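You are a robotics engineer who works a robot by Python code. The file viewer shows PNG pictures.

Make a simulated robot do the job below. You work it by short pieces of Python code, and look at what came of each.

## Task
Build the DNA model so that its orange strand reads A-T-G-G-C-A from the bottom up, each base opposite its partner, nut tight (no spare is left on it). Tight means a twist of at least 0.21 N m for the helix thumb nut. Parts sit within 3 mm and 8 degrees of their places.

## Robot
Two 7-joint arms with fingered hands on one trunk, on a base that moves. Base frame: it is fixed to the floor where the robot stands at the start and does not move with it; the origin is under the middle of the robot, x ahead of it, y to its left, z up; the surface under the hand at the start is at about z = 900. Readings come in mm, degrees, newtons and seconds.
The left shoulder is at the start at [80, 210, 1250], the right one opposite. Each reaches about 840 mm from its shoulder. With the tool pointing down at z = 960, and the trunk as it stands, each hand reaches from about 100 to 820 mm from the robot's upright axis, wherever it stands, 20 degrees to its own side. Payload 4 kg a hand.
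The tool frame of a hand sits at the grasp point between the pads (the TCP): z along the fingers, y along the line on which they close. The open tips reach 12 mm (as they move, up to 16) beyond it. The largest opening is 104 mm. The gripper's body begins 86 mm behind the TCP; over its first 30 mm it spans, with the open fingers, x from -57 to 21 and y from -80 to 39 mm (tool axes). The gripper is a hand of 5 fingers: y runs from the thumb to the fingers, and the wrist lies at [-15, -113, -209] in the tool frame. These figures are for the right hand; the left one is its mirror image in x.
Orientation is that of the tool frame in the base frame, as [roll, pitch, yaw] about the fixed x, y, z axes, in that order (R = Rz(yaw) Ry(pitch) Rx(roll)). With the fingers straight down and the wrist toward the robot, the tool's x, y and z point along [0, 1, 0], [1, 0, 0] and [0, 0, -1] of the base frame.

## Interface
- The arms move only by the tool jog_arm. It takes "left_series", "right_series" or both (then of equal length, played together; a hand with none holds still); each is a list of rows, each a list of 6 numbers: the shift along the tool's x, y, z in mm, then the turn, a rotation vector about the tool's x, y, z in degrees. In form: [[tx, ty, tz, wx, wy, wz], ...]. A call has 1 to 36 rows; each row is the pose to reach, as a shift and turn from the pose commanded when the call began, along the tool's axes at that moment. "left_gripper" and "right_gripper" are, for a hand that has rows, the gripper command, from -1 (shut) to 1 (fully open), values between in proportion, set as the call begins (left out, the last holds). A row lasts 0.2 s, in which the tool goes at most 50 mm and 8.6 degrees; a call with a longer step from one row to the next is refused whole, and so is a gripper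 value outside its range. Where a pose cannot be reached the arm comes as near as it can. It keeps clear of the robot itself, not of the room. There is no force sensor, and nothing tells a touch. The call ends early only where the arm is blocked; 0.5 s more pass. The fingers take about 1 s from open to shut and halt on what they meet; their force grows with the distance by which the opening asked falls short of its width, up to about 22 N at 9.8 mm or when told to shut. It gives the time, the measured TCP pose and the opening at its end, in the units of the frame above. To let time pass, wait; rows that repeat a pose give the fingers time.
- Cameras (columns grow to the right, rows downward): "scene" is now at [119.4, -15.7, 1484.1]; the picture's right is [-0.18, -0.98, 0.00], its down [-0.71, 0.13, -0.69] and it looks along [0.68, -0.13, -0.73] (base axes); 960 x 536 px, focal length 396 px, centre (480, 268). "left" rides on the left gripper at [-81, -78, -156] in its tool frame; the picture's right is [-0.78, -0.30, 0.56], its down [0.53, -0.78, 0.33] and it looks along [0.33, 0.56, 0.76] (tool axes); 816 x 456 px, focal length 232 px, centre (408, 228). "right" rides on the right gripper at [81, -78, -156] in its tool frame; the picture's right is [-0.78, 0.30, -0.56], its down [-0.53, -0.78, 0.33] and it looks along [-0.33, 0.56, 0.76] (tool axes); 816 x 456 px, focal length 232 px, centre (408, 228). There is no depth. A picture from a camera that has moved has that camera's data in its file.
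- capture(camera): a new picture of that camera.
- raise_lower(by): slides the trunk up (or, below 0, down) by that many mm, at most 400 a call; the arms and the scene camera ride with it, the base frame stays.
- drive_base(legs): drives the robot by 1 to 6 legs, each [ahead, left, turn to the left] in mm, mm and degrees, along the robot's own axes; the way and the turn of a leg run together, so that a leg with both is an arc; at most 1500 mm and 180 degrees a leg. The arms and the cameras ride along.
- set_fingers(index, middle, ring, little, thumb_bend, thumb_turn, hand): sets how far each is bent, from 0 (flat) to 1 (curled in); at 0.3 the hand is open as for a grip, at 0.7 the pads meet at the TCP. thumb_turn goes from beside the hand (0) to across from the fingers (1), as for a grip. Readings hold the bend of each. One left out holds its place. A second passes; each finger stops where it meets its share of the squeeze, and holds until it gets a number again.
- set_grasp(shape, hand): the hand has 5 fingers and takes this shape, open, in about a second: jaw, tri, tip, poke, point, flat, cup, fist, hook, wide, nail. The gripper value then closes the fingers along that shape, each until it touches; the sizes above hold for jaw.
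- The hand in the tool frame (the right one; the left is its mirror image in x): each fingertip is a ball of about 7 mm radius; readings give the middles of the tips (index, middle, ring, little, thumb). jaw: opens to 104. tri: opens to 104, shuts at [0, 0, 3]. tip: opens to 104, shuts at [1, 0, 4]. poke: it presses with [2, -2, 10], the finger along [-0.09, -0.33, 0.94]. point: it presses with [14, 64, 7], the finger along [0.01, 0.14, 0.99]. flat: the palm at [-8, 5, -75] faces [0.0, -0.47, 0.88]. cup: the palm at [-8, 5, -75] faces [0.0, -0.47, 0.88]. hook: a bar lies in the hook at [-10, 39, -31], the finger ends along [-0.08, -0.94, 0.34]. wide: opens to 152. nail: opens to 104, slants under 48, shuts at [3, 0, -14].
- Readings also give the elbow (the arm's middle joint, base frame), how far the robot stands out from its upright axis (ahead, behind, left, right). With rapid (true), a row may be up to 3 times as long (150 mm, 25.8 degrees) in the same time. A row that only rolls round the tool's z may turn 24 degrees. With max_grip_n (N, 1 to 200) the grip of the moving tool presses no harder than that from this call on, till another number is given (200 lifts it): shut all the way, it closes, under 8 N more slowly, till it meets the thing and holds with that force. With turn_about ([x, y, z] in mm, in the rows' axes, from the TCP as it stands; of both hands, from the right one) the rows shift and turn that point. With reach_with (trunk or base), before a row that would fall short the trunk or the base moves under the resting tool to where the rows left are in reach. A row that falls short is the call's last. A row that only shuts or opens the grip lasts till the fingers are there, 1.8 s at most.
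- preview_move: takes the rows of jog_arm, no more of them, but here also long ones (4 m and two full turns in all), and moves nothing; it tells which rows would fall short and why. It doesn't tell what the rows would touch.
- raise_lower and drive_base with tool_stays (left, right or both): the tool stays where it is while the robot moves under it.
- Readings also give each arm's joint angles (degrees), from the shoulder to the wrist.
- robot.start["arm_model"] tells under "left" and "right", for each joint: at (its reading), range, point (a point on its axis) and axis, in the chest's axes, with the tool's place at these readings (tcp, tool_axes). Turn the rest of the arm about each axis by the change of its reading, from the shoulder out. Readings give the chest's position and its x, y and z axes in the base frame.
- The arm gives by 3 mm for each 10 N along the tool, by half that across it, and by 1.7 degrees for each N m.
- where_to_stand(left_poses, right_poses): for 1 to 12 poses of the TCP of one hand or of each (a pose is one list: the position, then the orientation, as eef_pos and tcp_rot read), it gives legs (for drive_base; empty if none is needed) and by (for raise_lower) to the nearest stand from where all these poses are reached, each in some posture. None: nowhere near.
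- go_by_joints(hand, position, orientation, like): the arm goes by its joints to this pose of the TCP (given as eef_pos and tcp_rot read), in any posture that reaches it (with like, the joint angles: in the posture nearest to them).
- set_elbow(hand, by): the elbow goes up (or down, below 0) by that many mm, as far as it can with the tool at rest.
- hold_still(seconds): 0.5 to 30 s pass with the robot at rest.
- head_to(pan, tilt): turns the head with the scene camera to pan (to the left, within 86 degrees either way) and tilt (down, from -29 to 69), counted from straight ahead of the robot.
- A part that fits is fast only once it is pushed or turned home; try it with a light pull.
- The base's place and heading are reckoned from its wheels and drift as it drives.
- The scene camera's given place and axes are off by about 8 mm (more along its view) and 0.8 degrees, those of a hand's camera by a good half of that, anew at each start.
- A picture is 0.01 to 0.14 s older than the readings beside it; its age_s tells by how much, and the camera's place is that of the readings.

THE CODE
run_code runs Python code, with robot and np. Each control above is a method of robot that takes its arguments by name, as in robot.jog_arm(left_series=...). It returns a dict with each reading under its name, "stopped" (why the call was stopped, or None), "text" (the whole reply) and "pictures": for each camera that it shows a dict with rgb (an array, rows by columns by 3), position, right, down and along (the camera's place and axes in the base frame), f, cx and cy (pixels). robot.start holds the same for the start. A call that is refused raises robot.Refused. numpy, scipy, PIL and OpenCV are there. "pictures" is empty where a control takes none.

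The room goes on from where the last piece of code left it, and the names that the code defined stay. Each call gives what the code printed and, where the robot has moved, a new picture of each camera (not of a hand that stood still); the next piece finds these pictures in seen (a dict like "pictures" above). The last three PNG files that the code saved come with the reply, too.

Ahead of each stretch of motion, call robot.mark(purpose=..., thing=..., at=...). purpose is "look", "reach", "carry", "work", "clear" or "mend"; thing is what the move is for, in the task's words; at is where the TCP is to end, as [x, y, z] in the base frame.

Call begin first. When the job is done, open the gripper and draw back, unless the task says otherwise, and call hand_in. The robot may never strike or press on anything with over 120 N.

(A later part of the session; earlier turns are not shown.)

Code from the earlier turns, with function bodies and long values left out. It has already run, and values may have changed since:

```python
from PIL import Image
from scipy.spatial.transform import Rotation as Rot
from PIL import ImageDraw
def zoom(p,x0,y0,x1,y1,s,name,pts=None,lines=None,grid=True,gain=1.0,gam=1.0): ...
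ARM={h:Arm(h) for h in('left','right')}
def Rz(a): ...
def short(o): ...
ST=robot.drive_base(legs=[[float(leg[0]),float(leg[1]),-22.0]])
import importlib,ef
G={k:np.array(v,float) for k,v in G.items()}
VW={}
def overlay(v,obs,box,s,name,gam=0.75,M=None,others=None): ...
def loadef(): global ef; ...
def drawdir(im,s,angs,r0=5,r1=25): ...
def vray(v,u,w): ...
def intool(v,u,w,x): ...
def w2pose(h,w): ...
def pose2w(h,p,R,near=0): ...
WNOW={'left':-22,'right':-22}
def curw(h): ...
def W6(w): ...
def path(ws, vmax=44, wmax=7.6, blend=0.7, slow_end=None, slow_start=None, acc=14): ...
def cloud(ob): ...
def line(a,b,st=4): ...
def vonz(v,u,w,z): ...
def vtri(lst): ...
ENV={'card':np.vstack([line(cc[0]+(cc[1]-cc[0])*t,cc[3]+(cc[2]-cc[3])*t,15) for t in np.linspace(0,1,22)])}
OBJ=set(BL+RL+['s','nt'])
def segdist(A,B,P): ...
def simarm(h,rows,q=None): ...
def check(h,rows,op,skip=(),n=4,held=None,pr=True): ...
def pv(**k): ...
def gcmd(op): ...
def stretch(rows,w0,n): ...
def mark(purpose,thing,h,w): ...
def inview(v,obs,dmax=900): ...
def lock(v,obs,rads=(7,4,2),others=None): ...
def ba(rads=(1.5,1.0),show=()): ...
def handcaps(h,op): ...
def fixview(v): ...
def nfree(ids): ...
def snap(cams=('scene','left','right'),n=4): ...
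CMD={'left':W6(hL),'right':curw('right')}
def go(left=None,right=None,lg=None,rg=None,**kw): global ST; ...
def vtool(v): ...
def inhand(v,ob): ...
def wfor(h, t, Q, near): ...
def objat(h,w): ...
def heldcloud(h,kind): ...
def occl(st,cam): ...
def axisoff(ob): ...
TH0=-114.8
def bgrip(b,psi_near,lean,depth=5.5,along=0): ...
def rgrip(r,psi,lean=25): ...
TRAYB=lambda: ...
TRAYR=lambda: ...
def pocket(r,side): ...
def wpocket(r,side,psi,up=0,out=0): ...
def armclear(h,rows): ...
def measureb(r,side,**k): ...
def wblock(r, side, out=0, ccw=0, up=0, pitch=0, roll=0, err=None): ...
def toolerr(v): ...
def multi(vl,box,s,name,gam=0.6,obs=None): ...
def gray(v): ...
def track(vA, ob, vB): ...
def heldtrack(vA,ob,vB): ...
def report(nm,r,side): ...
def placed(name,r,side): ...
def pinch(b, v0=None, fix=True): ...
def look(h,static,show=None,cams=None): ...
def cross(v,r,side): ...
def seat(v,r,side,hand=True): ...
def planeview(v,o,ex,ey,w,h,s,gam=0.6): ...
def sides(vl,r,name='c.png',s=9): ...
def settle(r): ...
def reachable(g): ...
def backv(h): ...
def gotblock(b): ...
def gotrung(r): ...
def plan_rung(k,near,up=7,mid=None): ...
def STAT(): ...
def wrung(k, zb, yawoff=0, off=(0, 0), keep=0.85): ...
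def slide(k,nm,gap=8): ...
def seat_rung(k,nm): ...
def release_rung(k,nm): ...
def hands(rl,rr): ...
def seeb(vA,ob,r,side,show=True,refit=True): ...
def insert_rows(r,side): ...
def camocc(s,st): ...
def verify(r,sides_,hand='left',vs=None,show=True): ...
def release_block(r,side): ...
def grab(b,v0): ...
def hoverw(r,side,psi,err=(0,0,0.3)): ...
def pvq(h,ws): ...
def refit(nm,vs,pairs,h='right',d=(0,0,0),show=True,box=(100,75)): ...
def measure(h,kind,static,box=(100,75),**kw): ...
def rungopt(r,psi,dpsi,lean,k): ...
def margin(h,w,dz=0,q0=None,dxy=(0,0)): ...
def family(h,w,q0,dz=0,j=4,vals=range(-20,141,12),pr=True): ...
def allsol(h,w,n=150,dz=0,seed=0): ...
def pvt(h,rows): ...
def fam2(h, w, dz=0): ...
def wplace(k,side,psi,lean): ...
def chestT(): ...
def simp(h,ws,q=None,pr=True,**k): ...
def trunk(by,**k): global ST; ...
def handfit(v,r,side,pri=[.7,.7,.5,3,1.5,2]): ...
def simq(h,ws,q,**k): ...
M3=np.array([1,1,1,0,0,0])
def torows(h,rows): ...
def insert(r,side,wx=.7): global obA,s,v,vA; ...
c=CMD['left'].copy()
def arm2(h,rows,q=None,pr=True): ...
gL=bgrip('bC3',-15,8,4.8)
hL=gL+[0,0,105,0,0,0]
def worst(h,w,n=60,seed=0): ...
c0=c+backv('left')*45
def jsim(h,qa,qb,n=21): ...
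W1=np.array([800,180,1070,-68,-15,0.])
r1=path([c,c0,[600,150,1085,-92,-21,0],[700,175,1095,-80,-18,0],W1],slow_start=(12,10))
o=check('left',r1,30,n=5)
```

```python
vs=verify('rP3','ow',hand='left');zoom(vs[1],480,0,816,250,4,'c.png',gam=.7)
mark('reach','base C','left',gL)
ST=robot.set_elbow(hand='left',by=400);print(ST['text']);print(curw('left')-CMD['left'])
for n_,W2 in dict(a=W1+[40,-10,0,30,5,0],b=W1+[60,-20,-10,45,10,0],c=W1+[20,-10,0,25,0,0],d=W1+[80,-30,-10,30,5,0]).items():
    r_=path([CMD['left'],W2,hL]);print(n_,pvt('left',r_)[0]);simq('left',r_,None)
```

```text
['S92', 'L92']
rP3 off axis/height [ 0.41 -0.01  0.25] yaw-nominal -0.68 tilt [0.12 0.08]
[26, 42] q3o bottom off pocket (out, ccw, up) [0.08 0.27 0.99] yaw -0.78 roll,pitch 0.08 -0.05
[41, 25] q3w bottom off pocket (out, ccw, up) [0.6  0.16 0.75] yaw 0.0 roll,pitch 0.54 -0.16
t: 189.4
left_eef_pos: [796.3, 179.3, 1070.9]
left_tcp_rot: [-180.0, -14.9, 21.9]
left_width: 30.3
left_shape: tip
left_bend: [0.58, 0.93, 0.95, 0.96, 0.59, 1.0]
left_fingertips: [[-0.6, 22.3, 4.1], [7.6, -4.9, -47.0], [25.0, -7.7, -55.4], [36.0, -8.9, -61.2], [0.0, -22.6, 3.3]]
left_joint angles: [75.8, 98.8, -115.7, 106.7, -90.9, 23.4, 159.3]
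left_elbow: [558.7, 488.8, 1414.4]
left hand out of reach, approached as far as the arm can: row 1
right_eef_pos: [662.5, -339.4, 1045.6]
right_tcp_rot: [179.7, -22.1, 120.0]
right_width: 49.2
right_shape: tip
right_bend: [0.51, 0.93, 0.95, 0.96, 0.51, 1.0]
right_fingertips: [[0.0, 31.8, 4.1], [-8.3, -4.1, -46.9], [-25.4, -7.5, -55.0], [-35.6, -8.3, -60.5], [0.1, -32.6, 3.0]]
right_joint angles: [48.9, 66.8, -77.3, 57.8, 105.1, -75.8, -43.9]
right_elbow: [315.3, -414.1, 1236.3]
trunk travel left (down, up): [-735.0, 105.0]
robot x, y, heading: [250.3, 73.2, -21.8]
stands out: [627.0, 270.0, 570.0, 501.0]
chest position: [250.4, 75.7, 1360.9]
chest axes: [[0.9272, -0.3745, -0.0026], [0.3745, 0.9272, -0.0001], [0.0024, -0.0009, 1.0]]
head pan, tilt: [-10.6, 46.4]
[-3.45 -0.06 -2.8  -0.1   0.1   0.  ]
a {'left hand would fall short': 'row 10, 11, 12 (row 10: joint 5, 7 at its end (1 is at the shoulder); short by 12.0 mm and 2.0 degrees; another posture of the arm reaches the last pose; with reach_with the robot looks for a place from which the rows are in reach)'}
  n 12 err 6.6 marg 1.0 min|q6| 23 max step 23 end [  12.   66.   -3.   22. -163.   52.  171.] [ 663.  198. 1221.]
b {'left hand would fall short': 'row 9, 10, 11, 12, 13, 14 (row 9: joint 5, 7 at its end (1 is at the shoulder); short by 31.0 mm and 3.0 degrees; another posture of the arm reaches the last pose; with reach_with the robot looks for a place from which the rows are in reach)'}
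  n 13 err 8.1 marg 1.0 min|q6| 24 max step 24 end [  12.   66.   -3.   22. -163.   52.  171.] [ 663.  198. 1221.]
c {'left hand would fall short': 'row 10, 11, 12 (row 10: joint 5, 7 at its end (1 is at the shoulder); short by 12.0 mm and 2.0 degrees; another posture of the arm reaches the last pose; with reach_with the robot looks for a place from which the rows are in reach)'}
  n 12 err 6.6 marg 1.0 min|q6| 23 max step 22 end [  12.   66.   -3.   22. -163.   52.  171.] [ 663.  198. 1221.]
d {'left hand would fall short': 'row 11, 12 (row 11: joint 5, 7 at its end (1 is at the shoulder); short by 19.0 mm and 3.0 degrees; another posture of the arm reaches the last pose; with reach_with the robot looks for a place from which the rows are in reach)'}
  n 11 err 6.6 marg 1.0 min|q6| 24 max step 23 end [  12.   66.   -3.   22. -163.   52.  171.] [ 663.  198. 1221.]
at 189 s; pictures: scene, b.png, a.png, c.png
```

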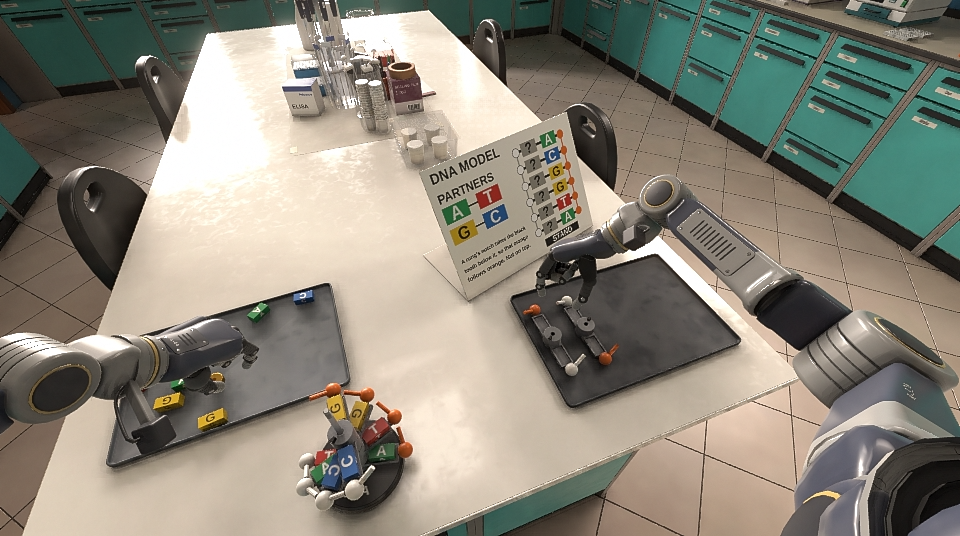

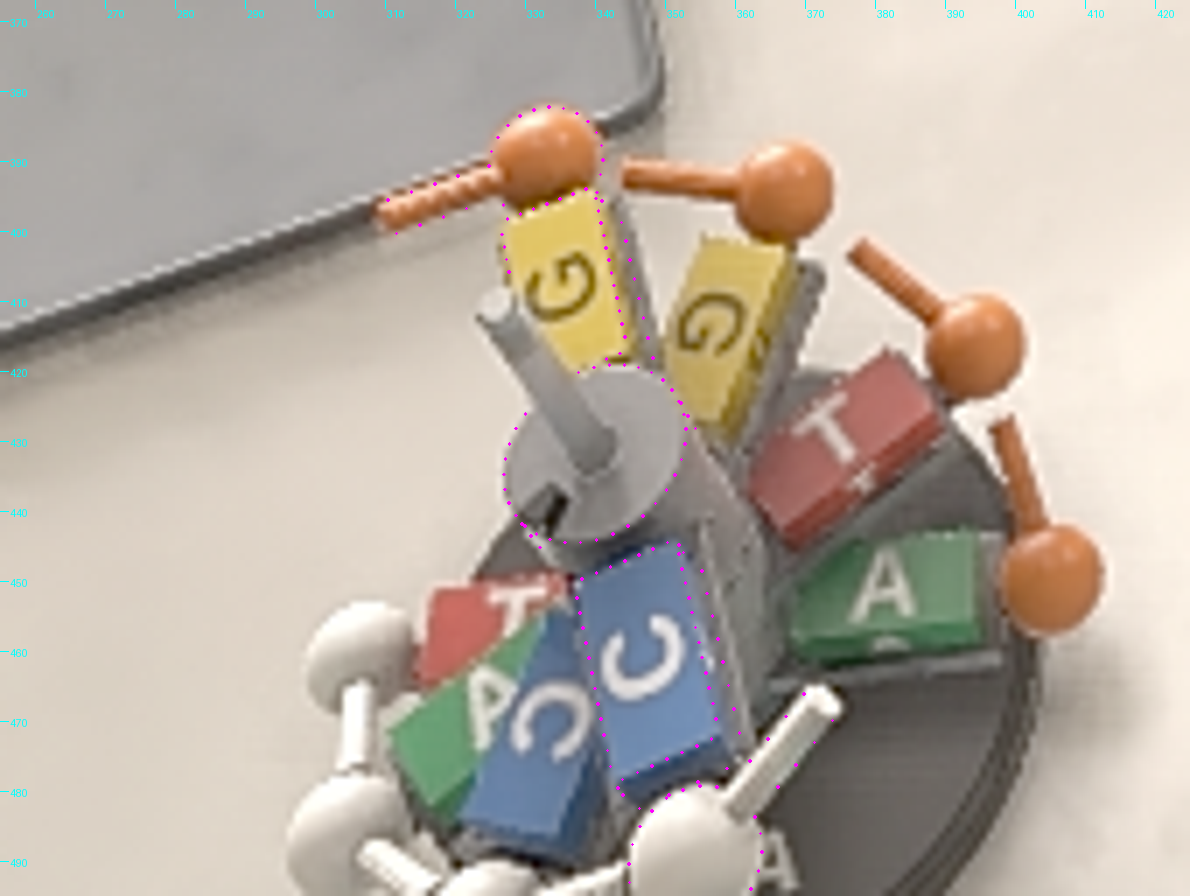

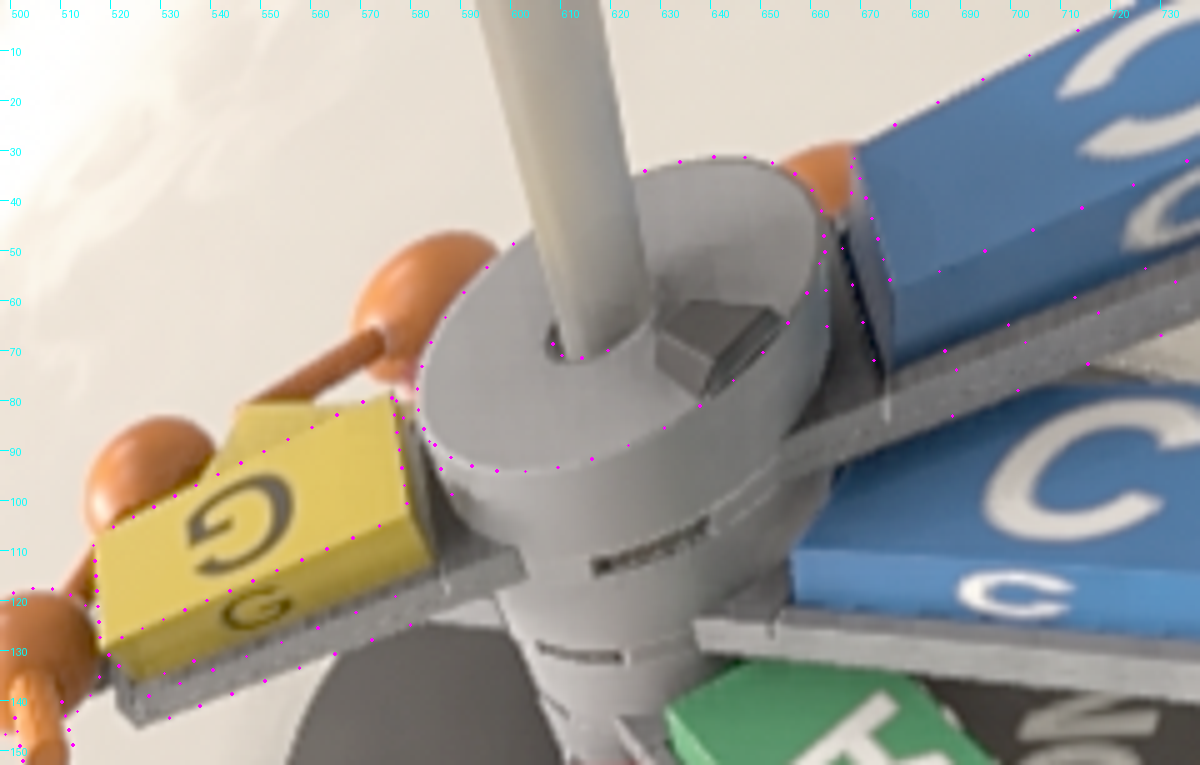

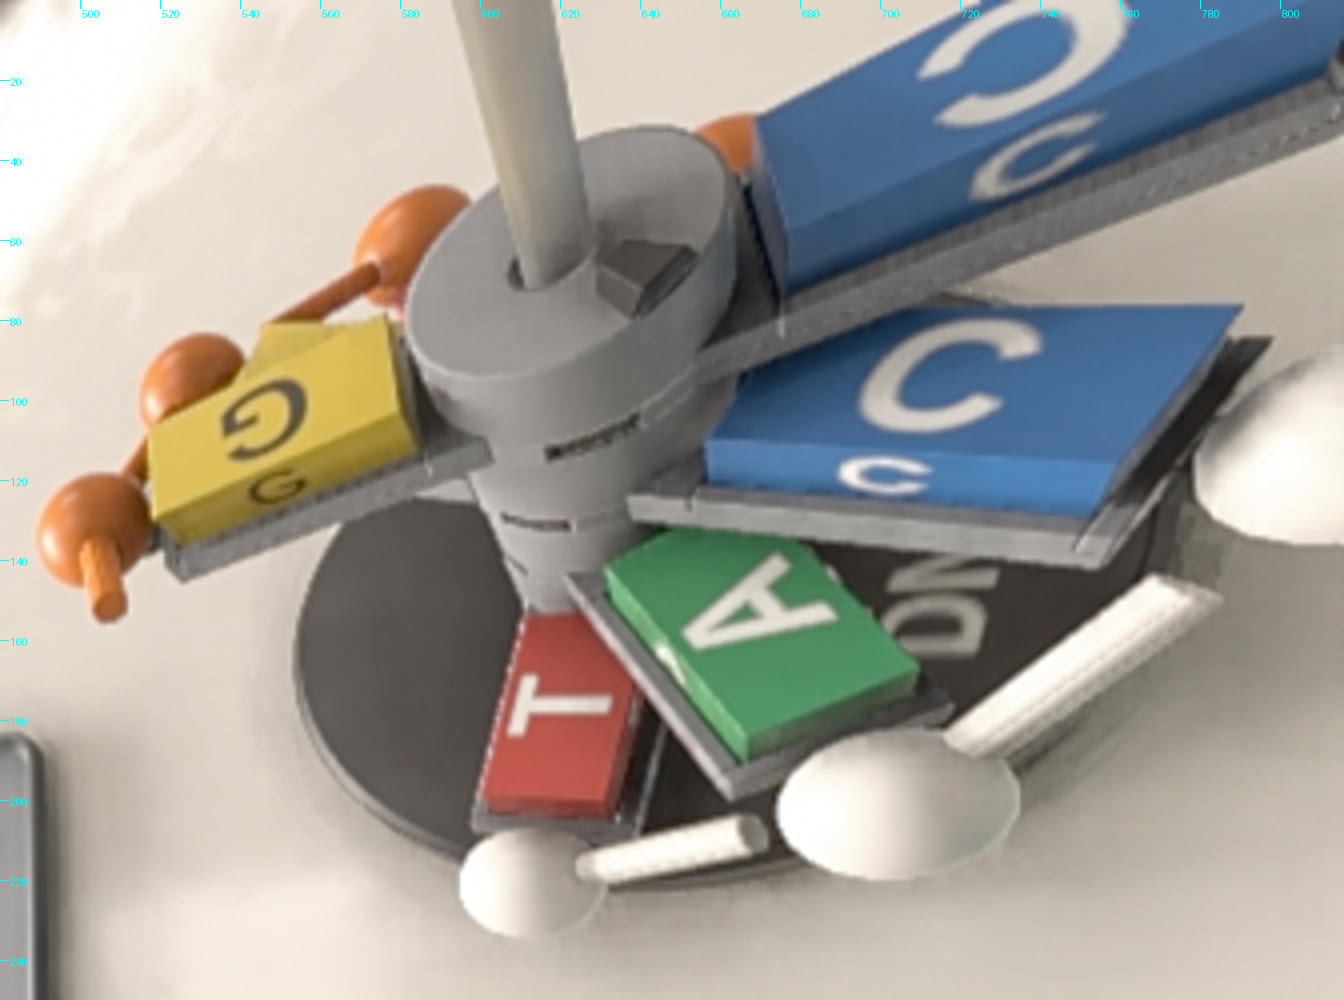

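```python
q1=np.array(ST['left_joint angles'])
for hh in(hL,hL+[-15,5,20,0,0,0]):
    fam=family('left',hh,np.array([22,83,-120,26,118,-33,9.]),j=2,vals=range(-140,-59,20),pr=False)
    for f_ in fam:print(f_[1].round(),end='');jsim('left',q1,f_[1])
```

```text
[  19.   87. -140.   26.  142.  -30.    4.]  dev 85 sink 7 {'model': 97, 'card': 244, 'table': 84} dq [ -56.  -12.  -24.  -80.  233.  -53. -156.]
[  23.   83. -120.   26.  117.  -33.    9.]  dev 94 sink 0 {'model': 97, 'card': 244, 'table': 92} dq [ -53.  -16.   -4.  -80.  208.  -57. -150.]
[  24.   79. -100.   26.   95.  -38.   12.]  dev 147 sink 0 {'model': 97, 'card': 244, 'table': 92} dq [ -52.  -20.   16.  -80.  186.  -61. -148.]
[ 24.  74. -80.  26.  75. -42.  11.]  dev 211 sink 0 {'model': 97, 'card': 244, 'table': 92} dq [ -52.  -25.   36.  -80.  166.  -66. -148.]
[ 23.  70. -60.  27.  58. -47.   8.]  dev 280 sink 0 {'model': 97, 'card': 244, 'table': 92} dq [ -53.  -29.   56.  -80.  149.  -70. -151.]
[  23.   93. -140.   38.  136.  -27.   11.]  dev 67 sink 5 {'model': 97, 'card': 256, 'table': 105} dq [ -53.   -6.  -24.  -69.  227.  -50. -149.]
[  27.   88. -120.   38.  110.  -33.   18.]  dev 82 sink 0 {'model': 97, 'card': 256, 'table': 112} dq [ -48.  -11.   -4.  -69.  201.  -56. -141.]
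[  30.   81. -100.   38.   88.  -39.   20.]  dev 134 sink 0 {'model': 97, 'card': 256, 'table': 112} dq [ -46.  -18.   16.  -69.  179.  -63. -139.]
[ 30.  74. -80.  38.  70. -46.  18.]  dev 196 sink 0 {'model': 97, 'card': 256, 'table': 112} dq [ -46.  -24.   36.  -69.  161.  -69. -141.]
[ 27.  68. -60.  38.  53. -52.  14.]  dev 262 sink 0 {'model': 97, 'card': 256, 'table': 112} dq [ -48.  -30.   56.  -69.  144.  -75. -145.]
at 189 s; pictures: none, as the robot has not moved
```

```python
p_,R_=w2pose('left',hL)
ST=robot.go_by_joints(hand='left',position=[float(x) for x in p_],orientation=[float(x) for x in Rot.from_matrix(R_).as_euler('xyz',degrees=True)],like=[23,83,-120,26,117,-33,9])
print(ST['stopped'],ST['t'],ST['left_joint angles'],ST['left_elbow']);WNOW['left']=hL[3];CMD['left']=hL.copy();print(curw('left')-hL)
if abs(curw('left')-hL).max()<8:
    trunk(-70)
    (vL0,),pl=look('left',TRAYB());(vR0,),pr=look('right',TRAYR())
    overlay(vL0,TRAYB(),(330,170,520,330),5,'a.png',gam=.7)
```

```text
None 194.6 [23.8, 83.6, -118.3, 28.5, 113.9, -33.2, 10.9] [696.9, 269.3, 1338.6]
[ 0.33 -0.25  0.34 -0.1  -0.1  -0.1 ]
left moved [  0.    1.9 -71.3   0.1   0.    0. ] err [ 0.3  1.6 -1.   0.  -0.1 -0.1] width 30.3
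right moved [  1.5   1.  -68.8   0.    0.    0. ] err [ 0.5  3.8  1.6 -0.   0.1 -0.3] width 49.2
t 196.0 None [251.3, 73.2, 1289.5] [[0.9272, -0.3746, -0.0035], [0.3746, 0.9272, 0.0002], [0.0031, -0.0015, 1.0]] [-665.0, 175.0]
['L93']
L93 [ 1.08  0.41  0.02 -0.01 -0.02 -0.06] tool-cmd [ 1.78  1.89 -0.68 -0.06  0.03  0.  ]
['R94']
R94 [-0.93  0.41  0.44 -0.01 -0.02  0.02] tool-cmd [-0.42  4.66  0.6   0.06 -0.01 -0.25]
at 196 s; pictures: scene, right, left, a.png
```

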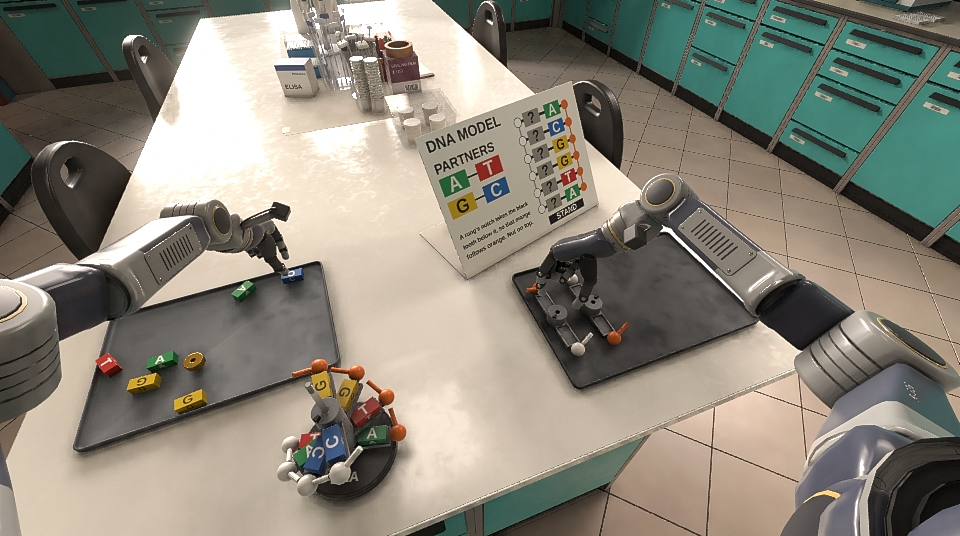

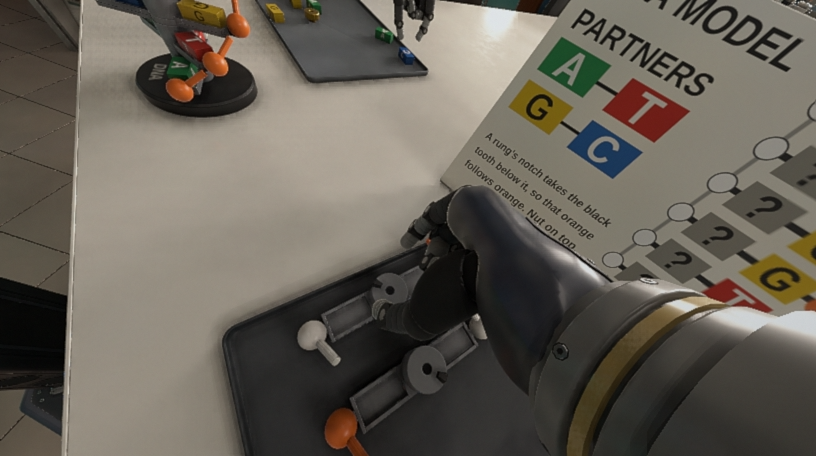

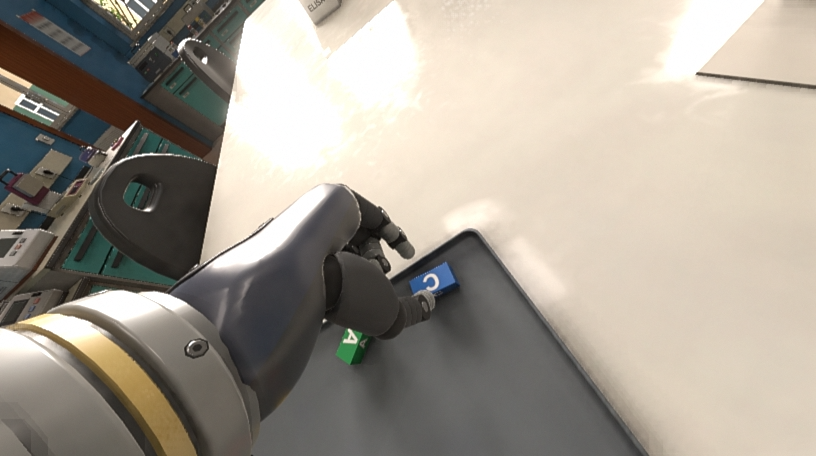

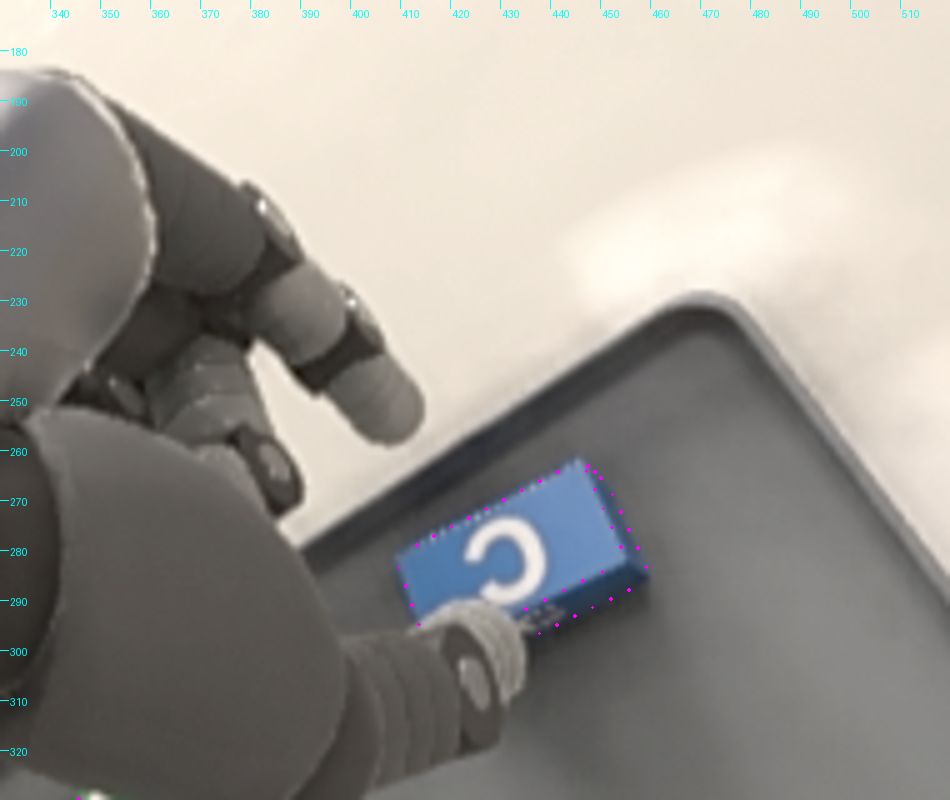

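```python
gL=bgrip('bC3',-15,8,4.6);gR=rgrip('r0',30,22)
for op in(30,26,25):
    for sh in(0,-1):print(op,sh,check('left',[gL+np.r_[Rz(gL[3])@[sh,0,0],0,0,0]+[0,0,z,0,0,0] for z in(20,10,0)],op,pr=False,n=3))
print(check('right',[gR+[0,0,z,0,0,0] for z in(30,10,0)],49,pr=False,n=4))
tl=gL-toolerr(vL0)*M3*[.9,.9,.6,0,0,0];print(pvq('left',[tl]));simq('left',[CMD['left'],tl],None)
T=ENV['trayL'];near_=T[np.linalg.norm(T[:,:2]-gL[:2],axis=1)<45];loc=(near_-gL[:3])@Rz(gL[3]);print(loc[np.abs(loc[:,1])<5].round(1))
```

```text
30 0 [('trayL', (-0.7, 'itip', 2)), ('bC3', (4.5, 'ttip', 2)), ('table', (5.3, 'itip', 2))]
30 -1 [('trayL', (-0.6, 'itip', 2)), ('bC3', (4.8, 'itip', 2)), ('table', (5.3, 'itip', 2))]
26 0 [('trayL', (-0.3, 'itip', 2)), ('bC3', (2.5, 'ttip', 2)), ('table', (5.3, 'itip', 2))]
26 -1 [('trayL', (0.0, 'itip', 2)), ('bC3', (2.8, 'itip', 2)), ('table', (5.3, 'itip', 2))]
25 0 [('trayL', (-0.2, 'itip', 2)), ('bC3', (2.0, 'ttip', 2)), ('table', (5.3, 'itip', 2))]
25 -1 [('trayL', (0.3, 'itip', 2)), ('bC3', (2.3, 'itip', 2)), ('table', (5.3, 'itip', 2))]
[('r0', (6.2, 'ttip', 2)), ('table', (11.0, 'ttip', 2)), ('r1', (13.0, 'lit', 2)), ('trayR', (13.0, 'itip', 2))]
ok
  n 3 err 0.0 marg 20.4 min|q6| 32 max step 3 end [  21.   79. -117.   22.  116.  -32.    7.] [ 697.  252. 1239.]
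[[22.8  2.3 -6.8]
 [23.1 -0.7 -6.8]
 [23.4 -3.6 -6.8]]
at 196 s; pictures: scene
```

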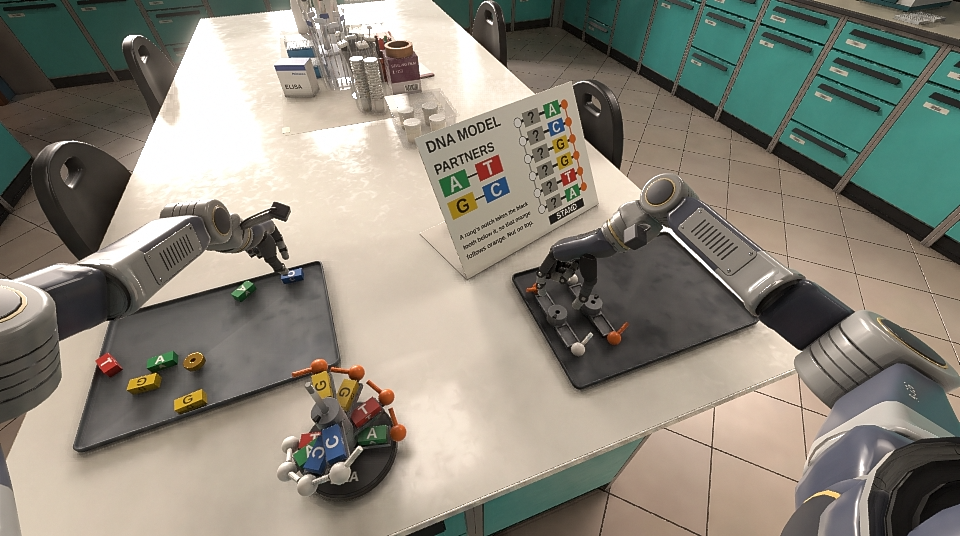

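```python
vR=snap(('scene','right'));s=vR[0];ef.fit(G,[(s,o) for o in inview(s,STAT()+TRAYR(),1000)],nfree([s['id']]),rads=(2.5,1.2),others=list(OBJ),verbose=False)
ims=[]
for v_,box,sc in((vL0,(370,215,490,300),8),(VW['L62'],(440,165,560,250),8)):
    zoom(v_,*box,sc,'t.png',gam=.7);im=Image.open('t.png');d=ImageDraw.Draw(im);cp=ef.campose(v_,G)
    base=T[np.linalg.norm(T[:,:2]-gL[:2],axis=1)<70]
    for dz,col in((0,(255,0,255)),(5,(0,255,0))):
        for p_ in base:
            X,Y=(ef.pj(v_,cp,p_+[0,0,dz])-box[:2])*sc;d.ellipse([X-2,Y-2,X+2,Y+2],fill=col)
    ims.append(np.array(im))
import os;os.remove('t.png');Image.fromarray(np.vstack(ims)).save('a.png')
```

```text
['S95', 'R95']
at 196 s; pictures: a.png
```

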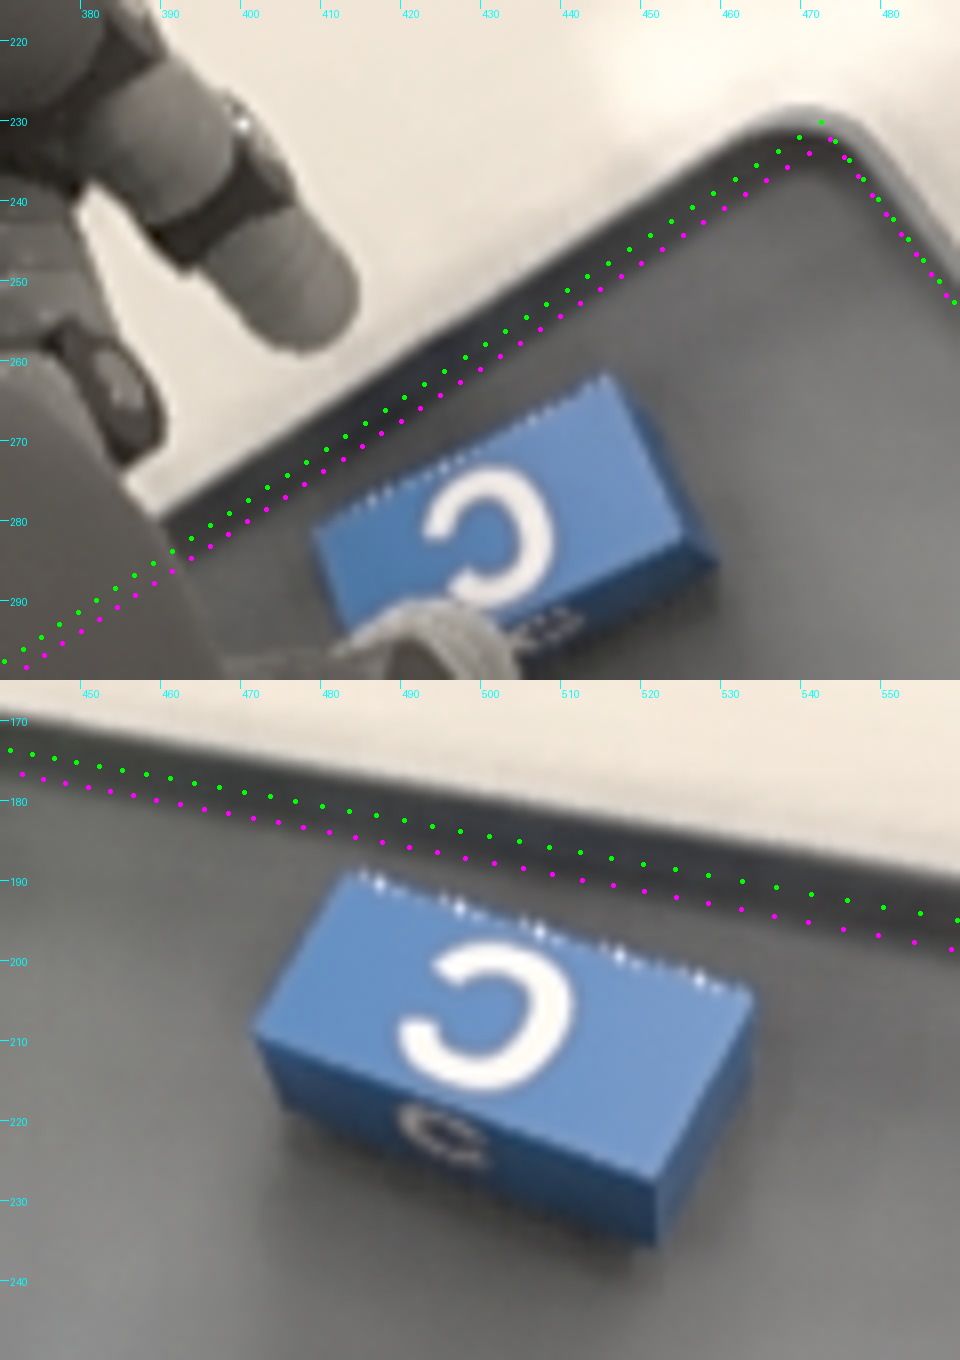

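```python
from scipy.ndimage import map_coordinates
def rimscan(v_,pts,nrm,z,rng=(-12,40)):
    cp=ef.campose(v_,G);g=v_['img'].astype(float).mean(2);out=[];ts=np.arange(rng[0],rng[1],.1)
    for p_ in pts:
        U=ef.pj(v_,cp,np.r_[p_[:2],z]+np.outer(ts,nrm));I=map_coordinates(g,[U[:,1]-.5,U[:,0]-.5],order=1)
        lo_,hi_=I[:30].mean(),I[-30:].mean();j=np.where(I>(min(lo_,I.min())+hi_)/2)[0]
        if len(j):out.append(ts[j[0]])
    return np.median(out),np.std(out)
far=T[(np.linalg.norm(T[:,:2]-gL[:2],axis=1)<32)];u=far[-1]-far[0];u/=np.linalg.norm(u);nrm=np.array([u[1],-u[0],0]);nrm*=np.sign(nrm@(far[0]-gL[:3]))
for z in(908,912,916,920):print(z,[(i,np.round(rimscan(VW[i],far,nrm,z,(-3,30)),1)) for i in('L93','L62','L52','R95','S95') if i in VW])
```

```text
908 [('L93', array([8.6, 3.9])), ('L62', array([9.3, 0.1])), ('R95', array([12.9,  4.1])), ('S95', array([-3. ,  8.2]))]
912 [('L93', array([6.6, 2.4])), ('L62', array([6.8, 0.1])), ('R95', array([6.3, 3.8])), ('S95', array([5.9, 6.8]))]
916 [('L93', array([4.5, 0.6])), ('L62', array([4.2, 0.1])), ('R95', array([0.7, 0.5])), ('S95', array([1.6, 6.5]))]
920 [('L93', array([2.5, 0.6])), ('L62', array([1.6, 0.1])), ('R95', array([-2.3,  0.3])), ('S95', array([-1.9,  9.3]))]
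at 196 s; pictures: none, as the robot has not moved
```

```python
gL=bgrip('bC3',-15,8,4.4);gL[:3]+=Rz(gL[3])@[-0.8,0,0]
tl=gL-toolerr(vL0)*M3*[1,1,.5,0,0,0];tr=gR-toolerr(vR0)*M3*[.8,.8,.6,0,0,0]
rl=path([CMD['left'],tl+[0,0,16,0,0,0],tl],slow_end=(16,5),vmax=14);rr_=path([CMD['right'],tr+[0,0,22,0,0,0],tr],slow_end=(15,6))
mark('reach','base C and fifth rung','left',gL);go(left=rl,right=rr_,lg=gcmd(26))
(vL0,),pl=look('left',TRAYB());(vR0,),pr=look('right',TRAYR())
eL=(pose2w('left',*vtool(vL0),WNOW['left'])-gL)*M3;eR=(pose2w('right',*vtool(vR0),WNOW['right'])-gR)*M3;print('L off',eL,'R off',eR)
overlay(vL0,TRAYB(),(360,210,480,310),7,'a.png',gam=.7);overlay(vR0,TRAYR(),(290,190,500,400),5,'b.png',gam=.6)
```

```text
left t 198.3 at [1044.2   55.9  917.7  -15.4    7.9   -0.1] err [ 0.3 -1.3  0.4 -0.1 -0.1 -0.1] width 25.8 q [  22.   79. -117.   24.  114.  -31.    9.]
right t 198.3 at [ 661.8 -339.9  921.9   30.    22.1   -0.3] err [-0.8  5.  -0.1 -0.   0.1 -0.3] width 49.2 q [ 47.  62. -77.  53. 103. -74. -50.]
['L96']
L96 [ 0.14  1.35 -0.77 -0.08  0.01  0.02] tool-cmd [ 0.73 -0.07 -0.69 -0.04  0.07 -0.1 ]
['R97']
R97 [-0.65  0.25  0.82 -0.03 -0.04 -0.07] tool-cmd [-1.53  6.25  0.36 -0.03  0.09 -0.23]
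L off [-1.05 -1.96 -0.35 -0.    0.   -0.  ] R off [-1.2   2.52  0.01 -0.    0.   -0.  ]
at 198 s; pictures: scene, right, left, a.png, b.png
```

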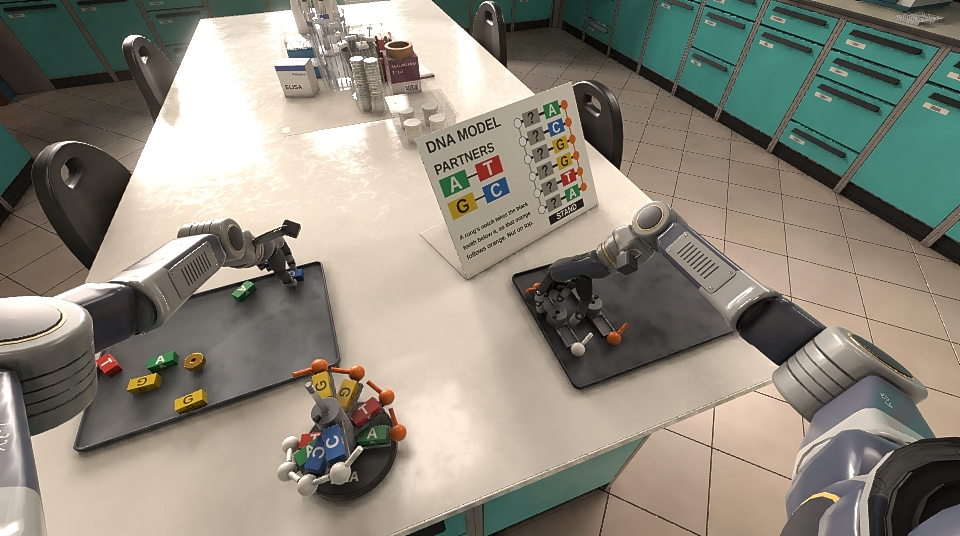

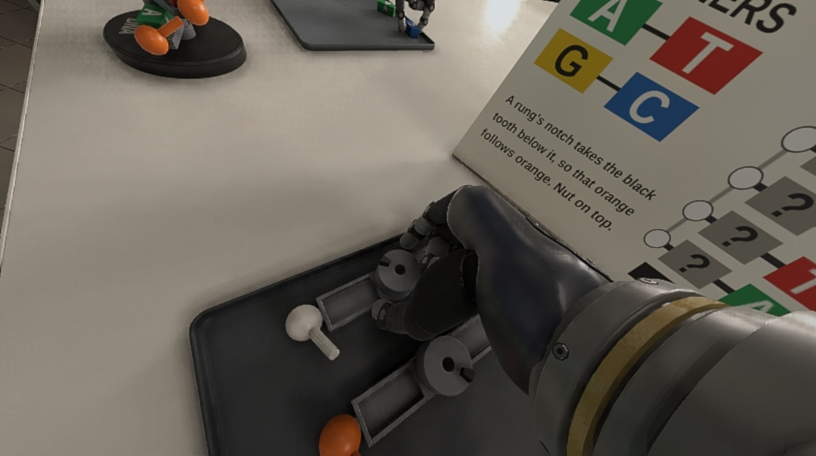

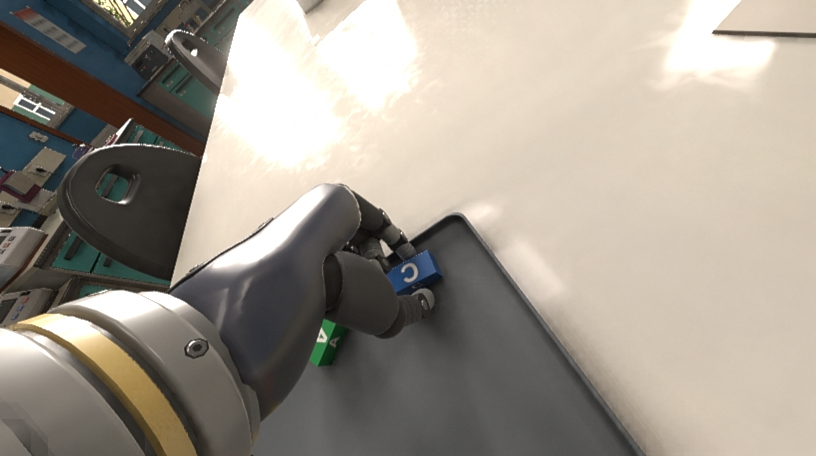

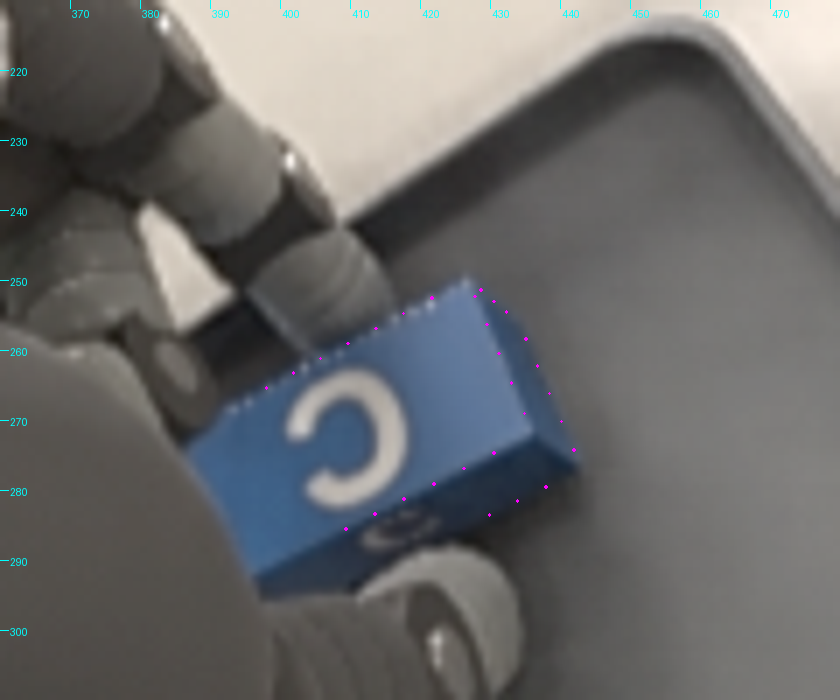

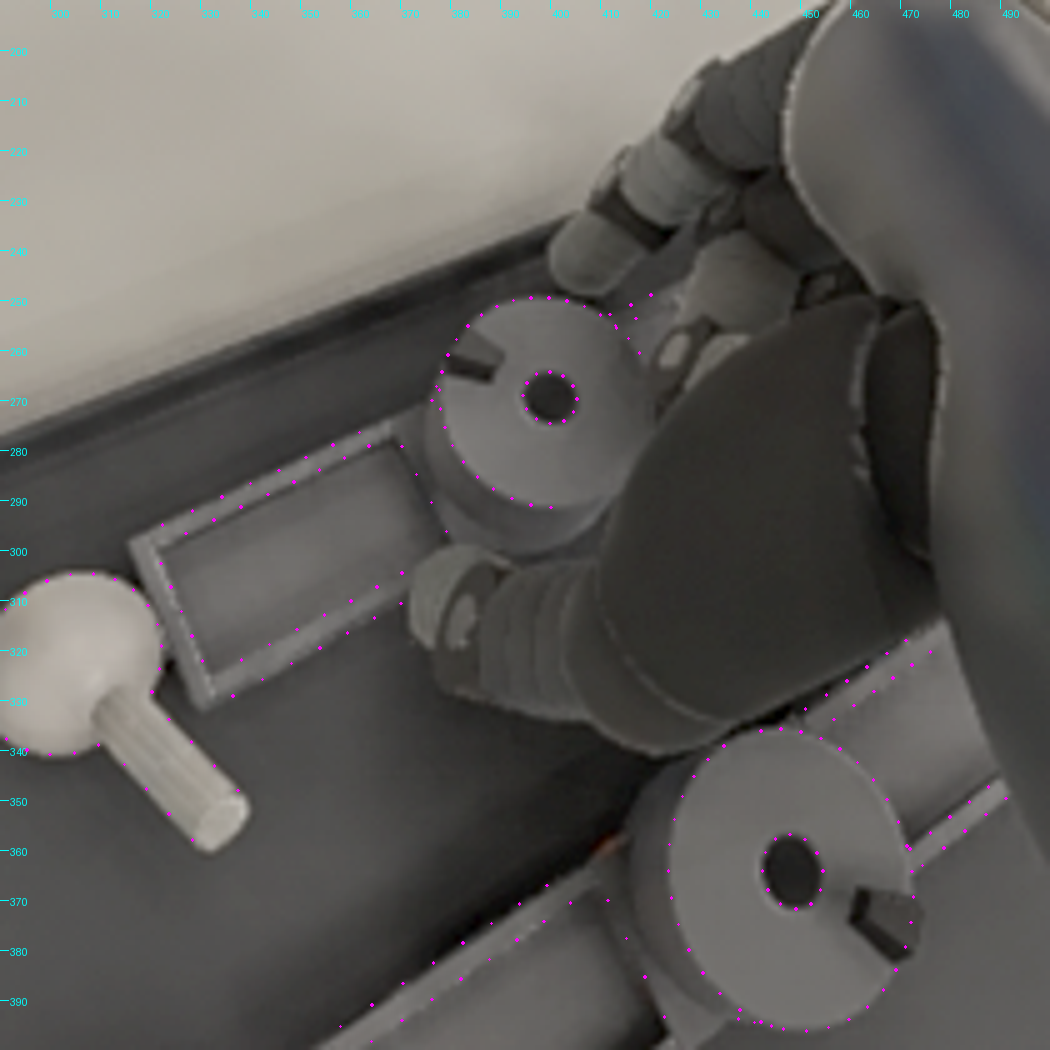

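```python
go(left=[CMD['left']-eL*[1,1,0,0,0,0]],right=[CMD['right']-eR*1.05-[0,0,.4,0,0,0]])
go(left=[CMD['left']],right=[CMD['right']],lg=-1,rg=-1,max_grip_n=10)
vA,obA=gotblock('bC3');vR,obR=gotrung('r0')
k=4;rows,wT,ok=plan_rung(k,70);dn=path([wT,wfor('right',G['s'][:3]+[0,0,27*(k+1)],Rz(TH0+36*k),70)]);hands([CMD['left']],np.vstack([rows,dn]))
q=simq('right',list(rows)+list(dn[1:]),None)
```

```text
left t 198.8 at [1044.9   59.8  917.1  -15.3    7.9   -0.1] err [-0.1  0.7 -0.2  0.  -0.1 -0.1] width 25.8 q [  22.   79. -117.   24.  114.  -31.    8.]
right t 198.8 at [ 664.6 -343.8  921.7   30.    22.1   -0.4] err [ 0.7  3.8  0.1  0.   0.1 -0.4] width 49.2 q [ 47.  62. -77.  51. 103. -74. -51.]
left t 200.3 at [1044.9   60.1  917.   -15.3    7.9   -0.1] err [-0.1  1.  -0.3  0.  -0.1 -0.1] width 14.2 q [  22.   79. -117.   24.  114.  -31.    8.]
right t 200.3 at [ 664.5 -344.1  921.7   29.9   22.    -0.3] err [ 0.6  3.5  0.1 -0.1  0.  -0.3] width 30.3 q [ 47.  62. -77.  51. 103. -74. -50.]
['L98']
L98 [0.02 0.34 0.3  0.02 0.   0.  ] tool-cmd [ 0.36  0.71 -0.23 -0.06 -0.03  0.  ]
edges 24 median px 0.034
bHL98 [1045.46   59.24  921.57   73.6     0.23   -0.08] moved [-0.97  0.42  0.21 -1.11] sd [0.18 0.11 0.3  0.51 0.54 0.6 ]
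grip point in block frame [ 0.47  0.33 -4.5 ] [0.0, 15.1, 3.8] [-0.4, -15.4, 2.7]
['R99']
R99 [-0.66  0.11  0.26  0.01 -0.03  0.01] tool-cmd [-1.08  5.22 -0.08 -0.01  0.07 -0.24]
edges 112 median px 0.09
rHR99 [ 661.61 -341.6   931.16  -10.     -0.21    0.2 ] moved [-0.67 -0.4   0.24  0.55]
grip point in rung frame [ 1.33 -0.5  -9.59] [-0.2, 21.3, 3.7] [-0.6, -24.0, 3.0]
right 18 rows; near: [('held-s', (10.5, '', 16)), ('r1', (12.4, 'lit', 0)), ('table', (17.6, 'ttip', 0)), ('s', (22.3, 'itip', 16)), ('held-r1', (25.2, '', 1)), ('held-trayR', (25.8, '', 0))] ; ik err 0.1 0.0 q [  2.  83. -74.  73. 110. -75. -16.]
[ 645.84   75.09 1130.61   69.19   22.15   -0.52]
right 5 rows; near: [('s', (10.2, 'mid', 3)), ('rP3', (10.3, 'ttip', 4)), ('bP3w', (23.9, 'ttip', 4)), ('bP3o', (24.0, 'itip', 4))] ; ik err 0.1 0.0 q [  3.  73. -76.  73. 103. -71. -21.]
preview: ok
hand to hand [408 405 400 386 364 343 326 310 292 264 223 183 144 117 102  94  86  80  81  85  94 102 106]
  n 17 err 0.1 marg 31.5 min|q6| 69 max step 7 end [  3.  75. -79.  73. 106. -69. -21.] [ 497. -290. 1207.]
at 200 s; pictures: scene, right, left, a.png, b.png
```

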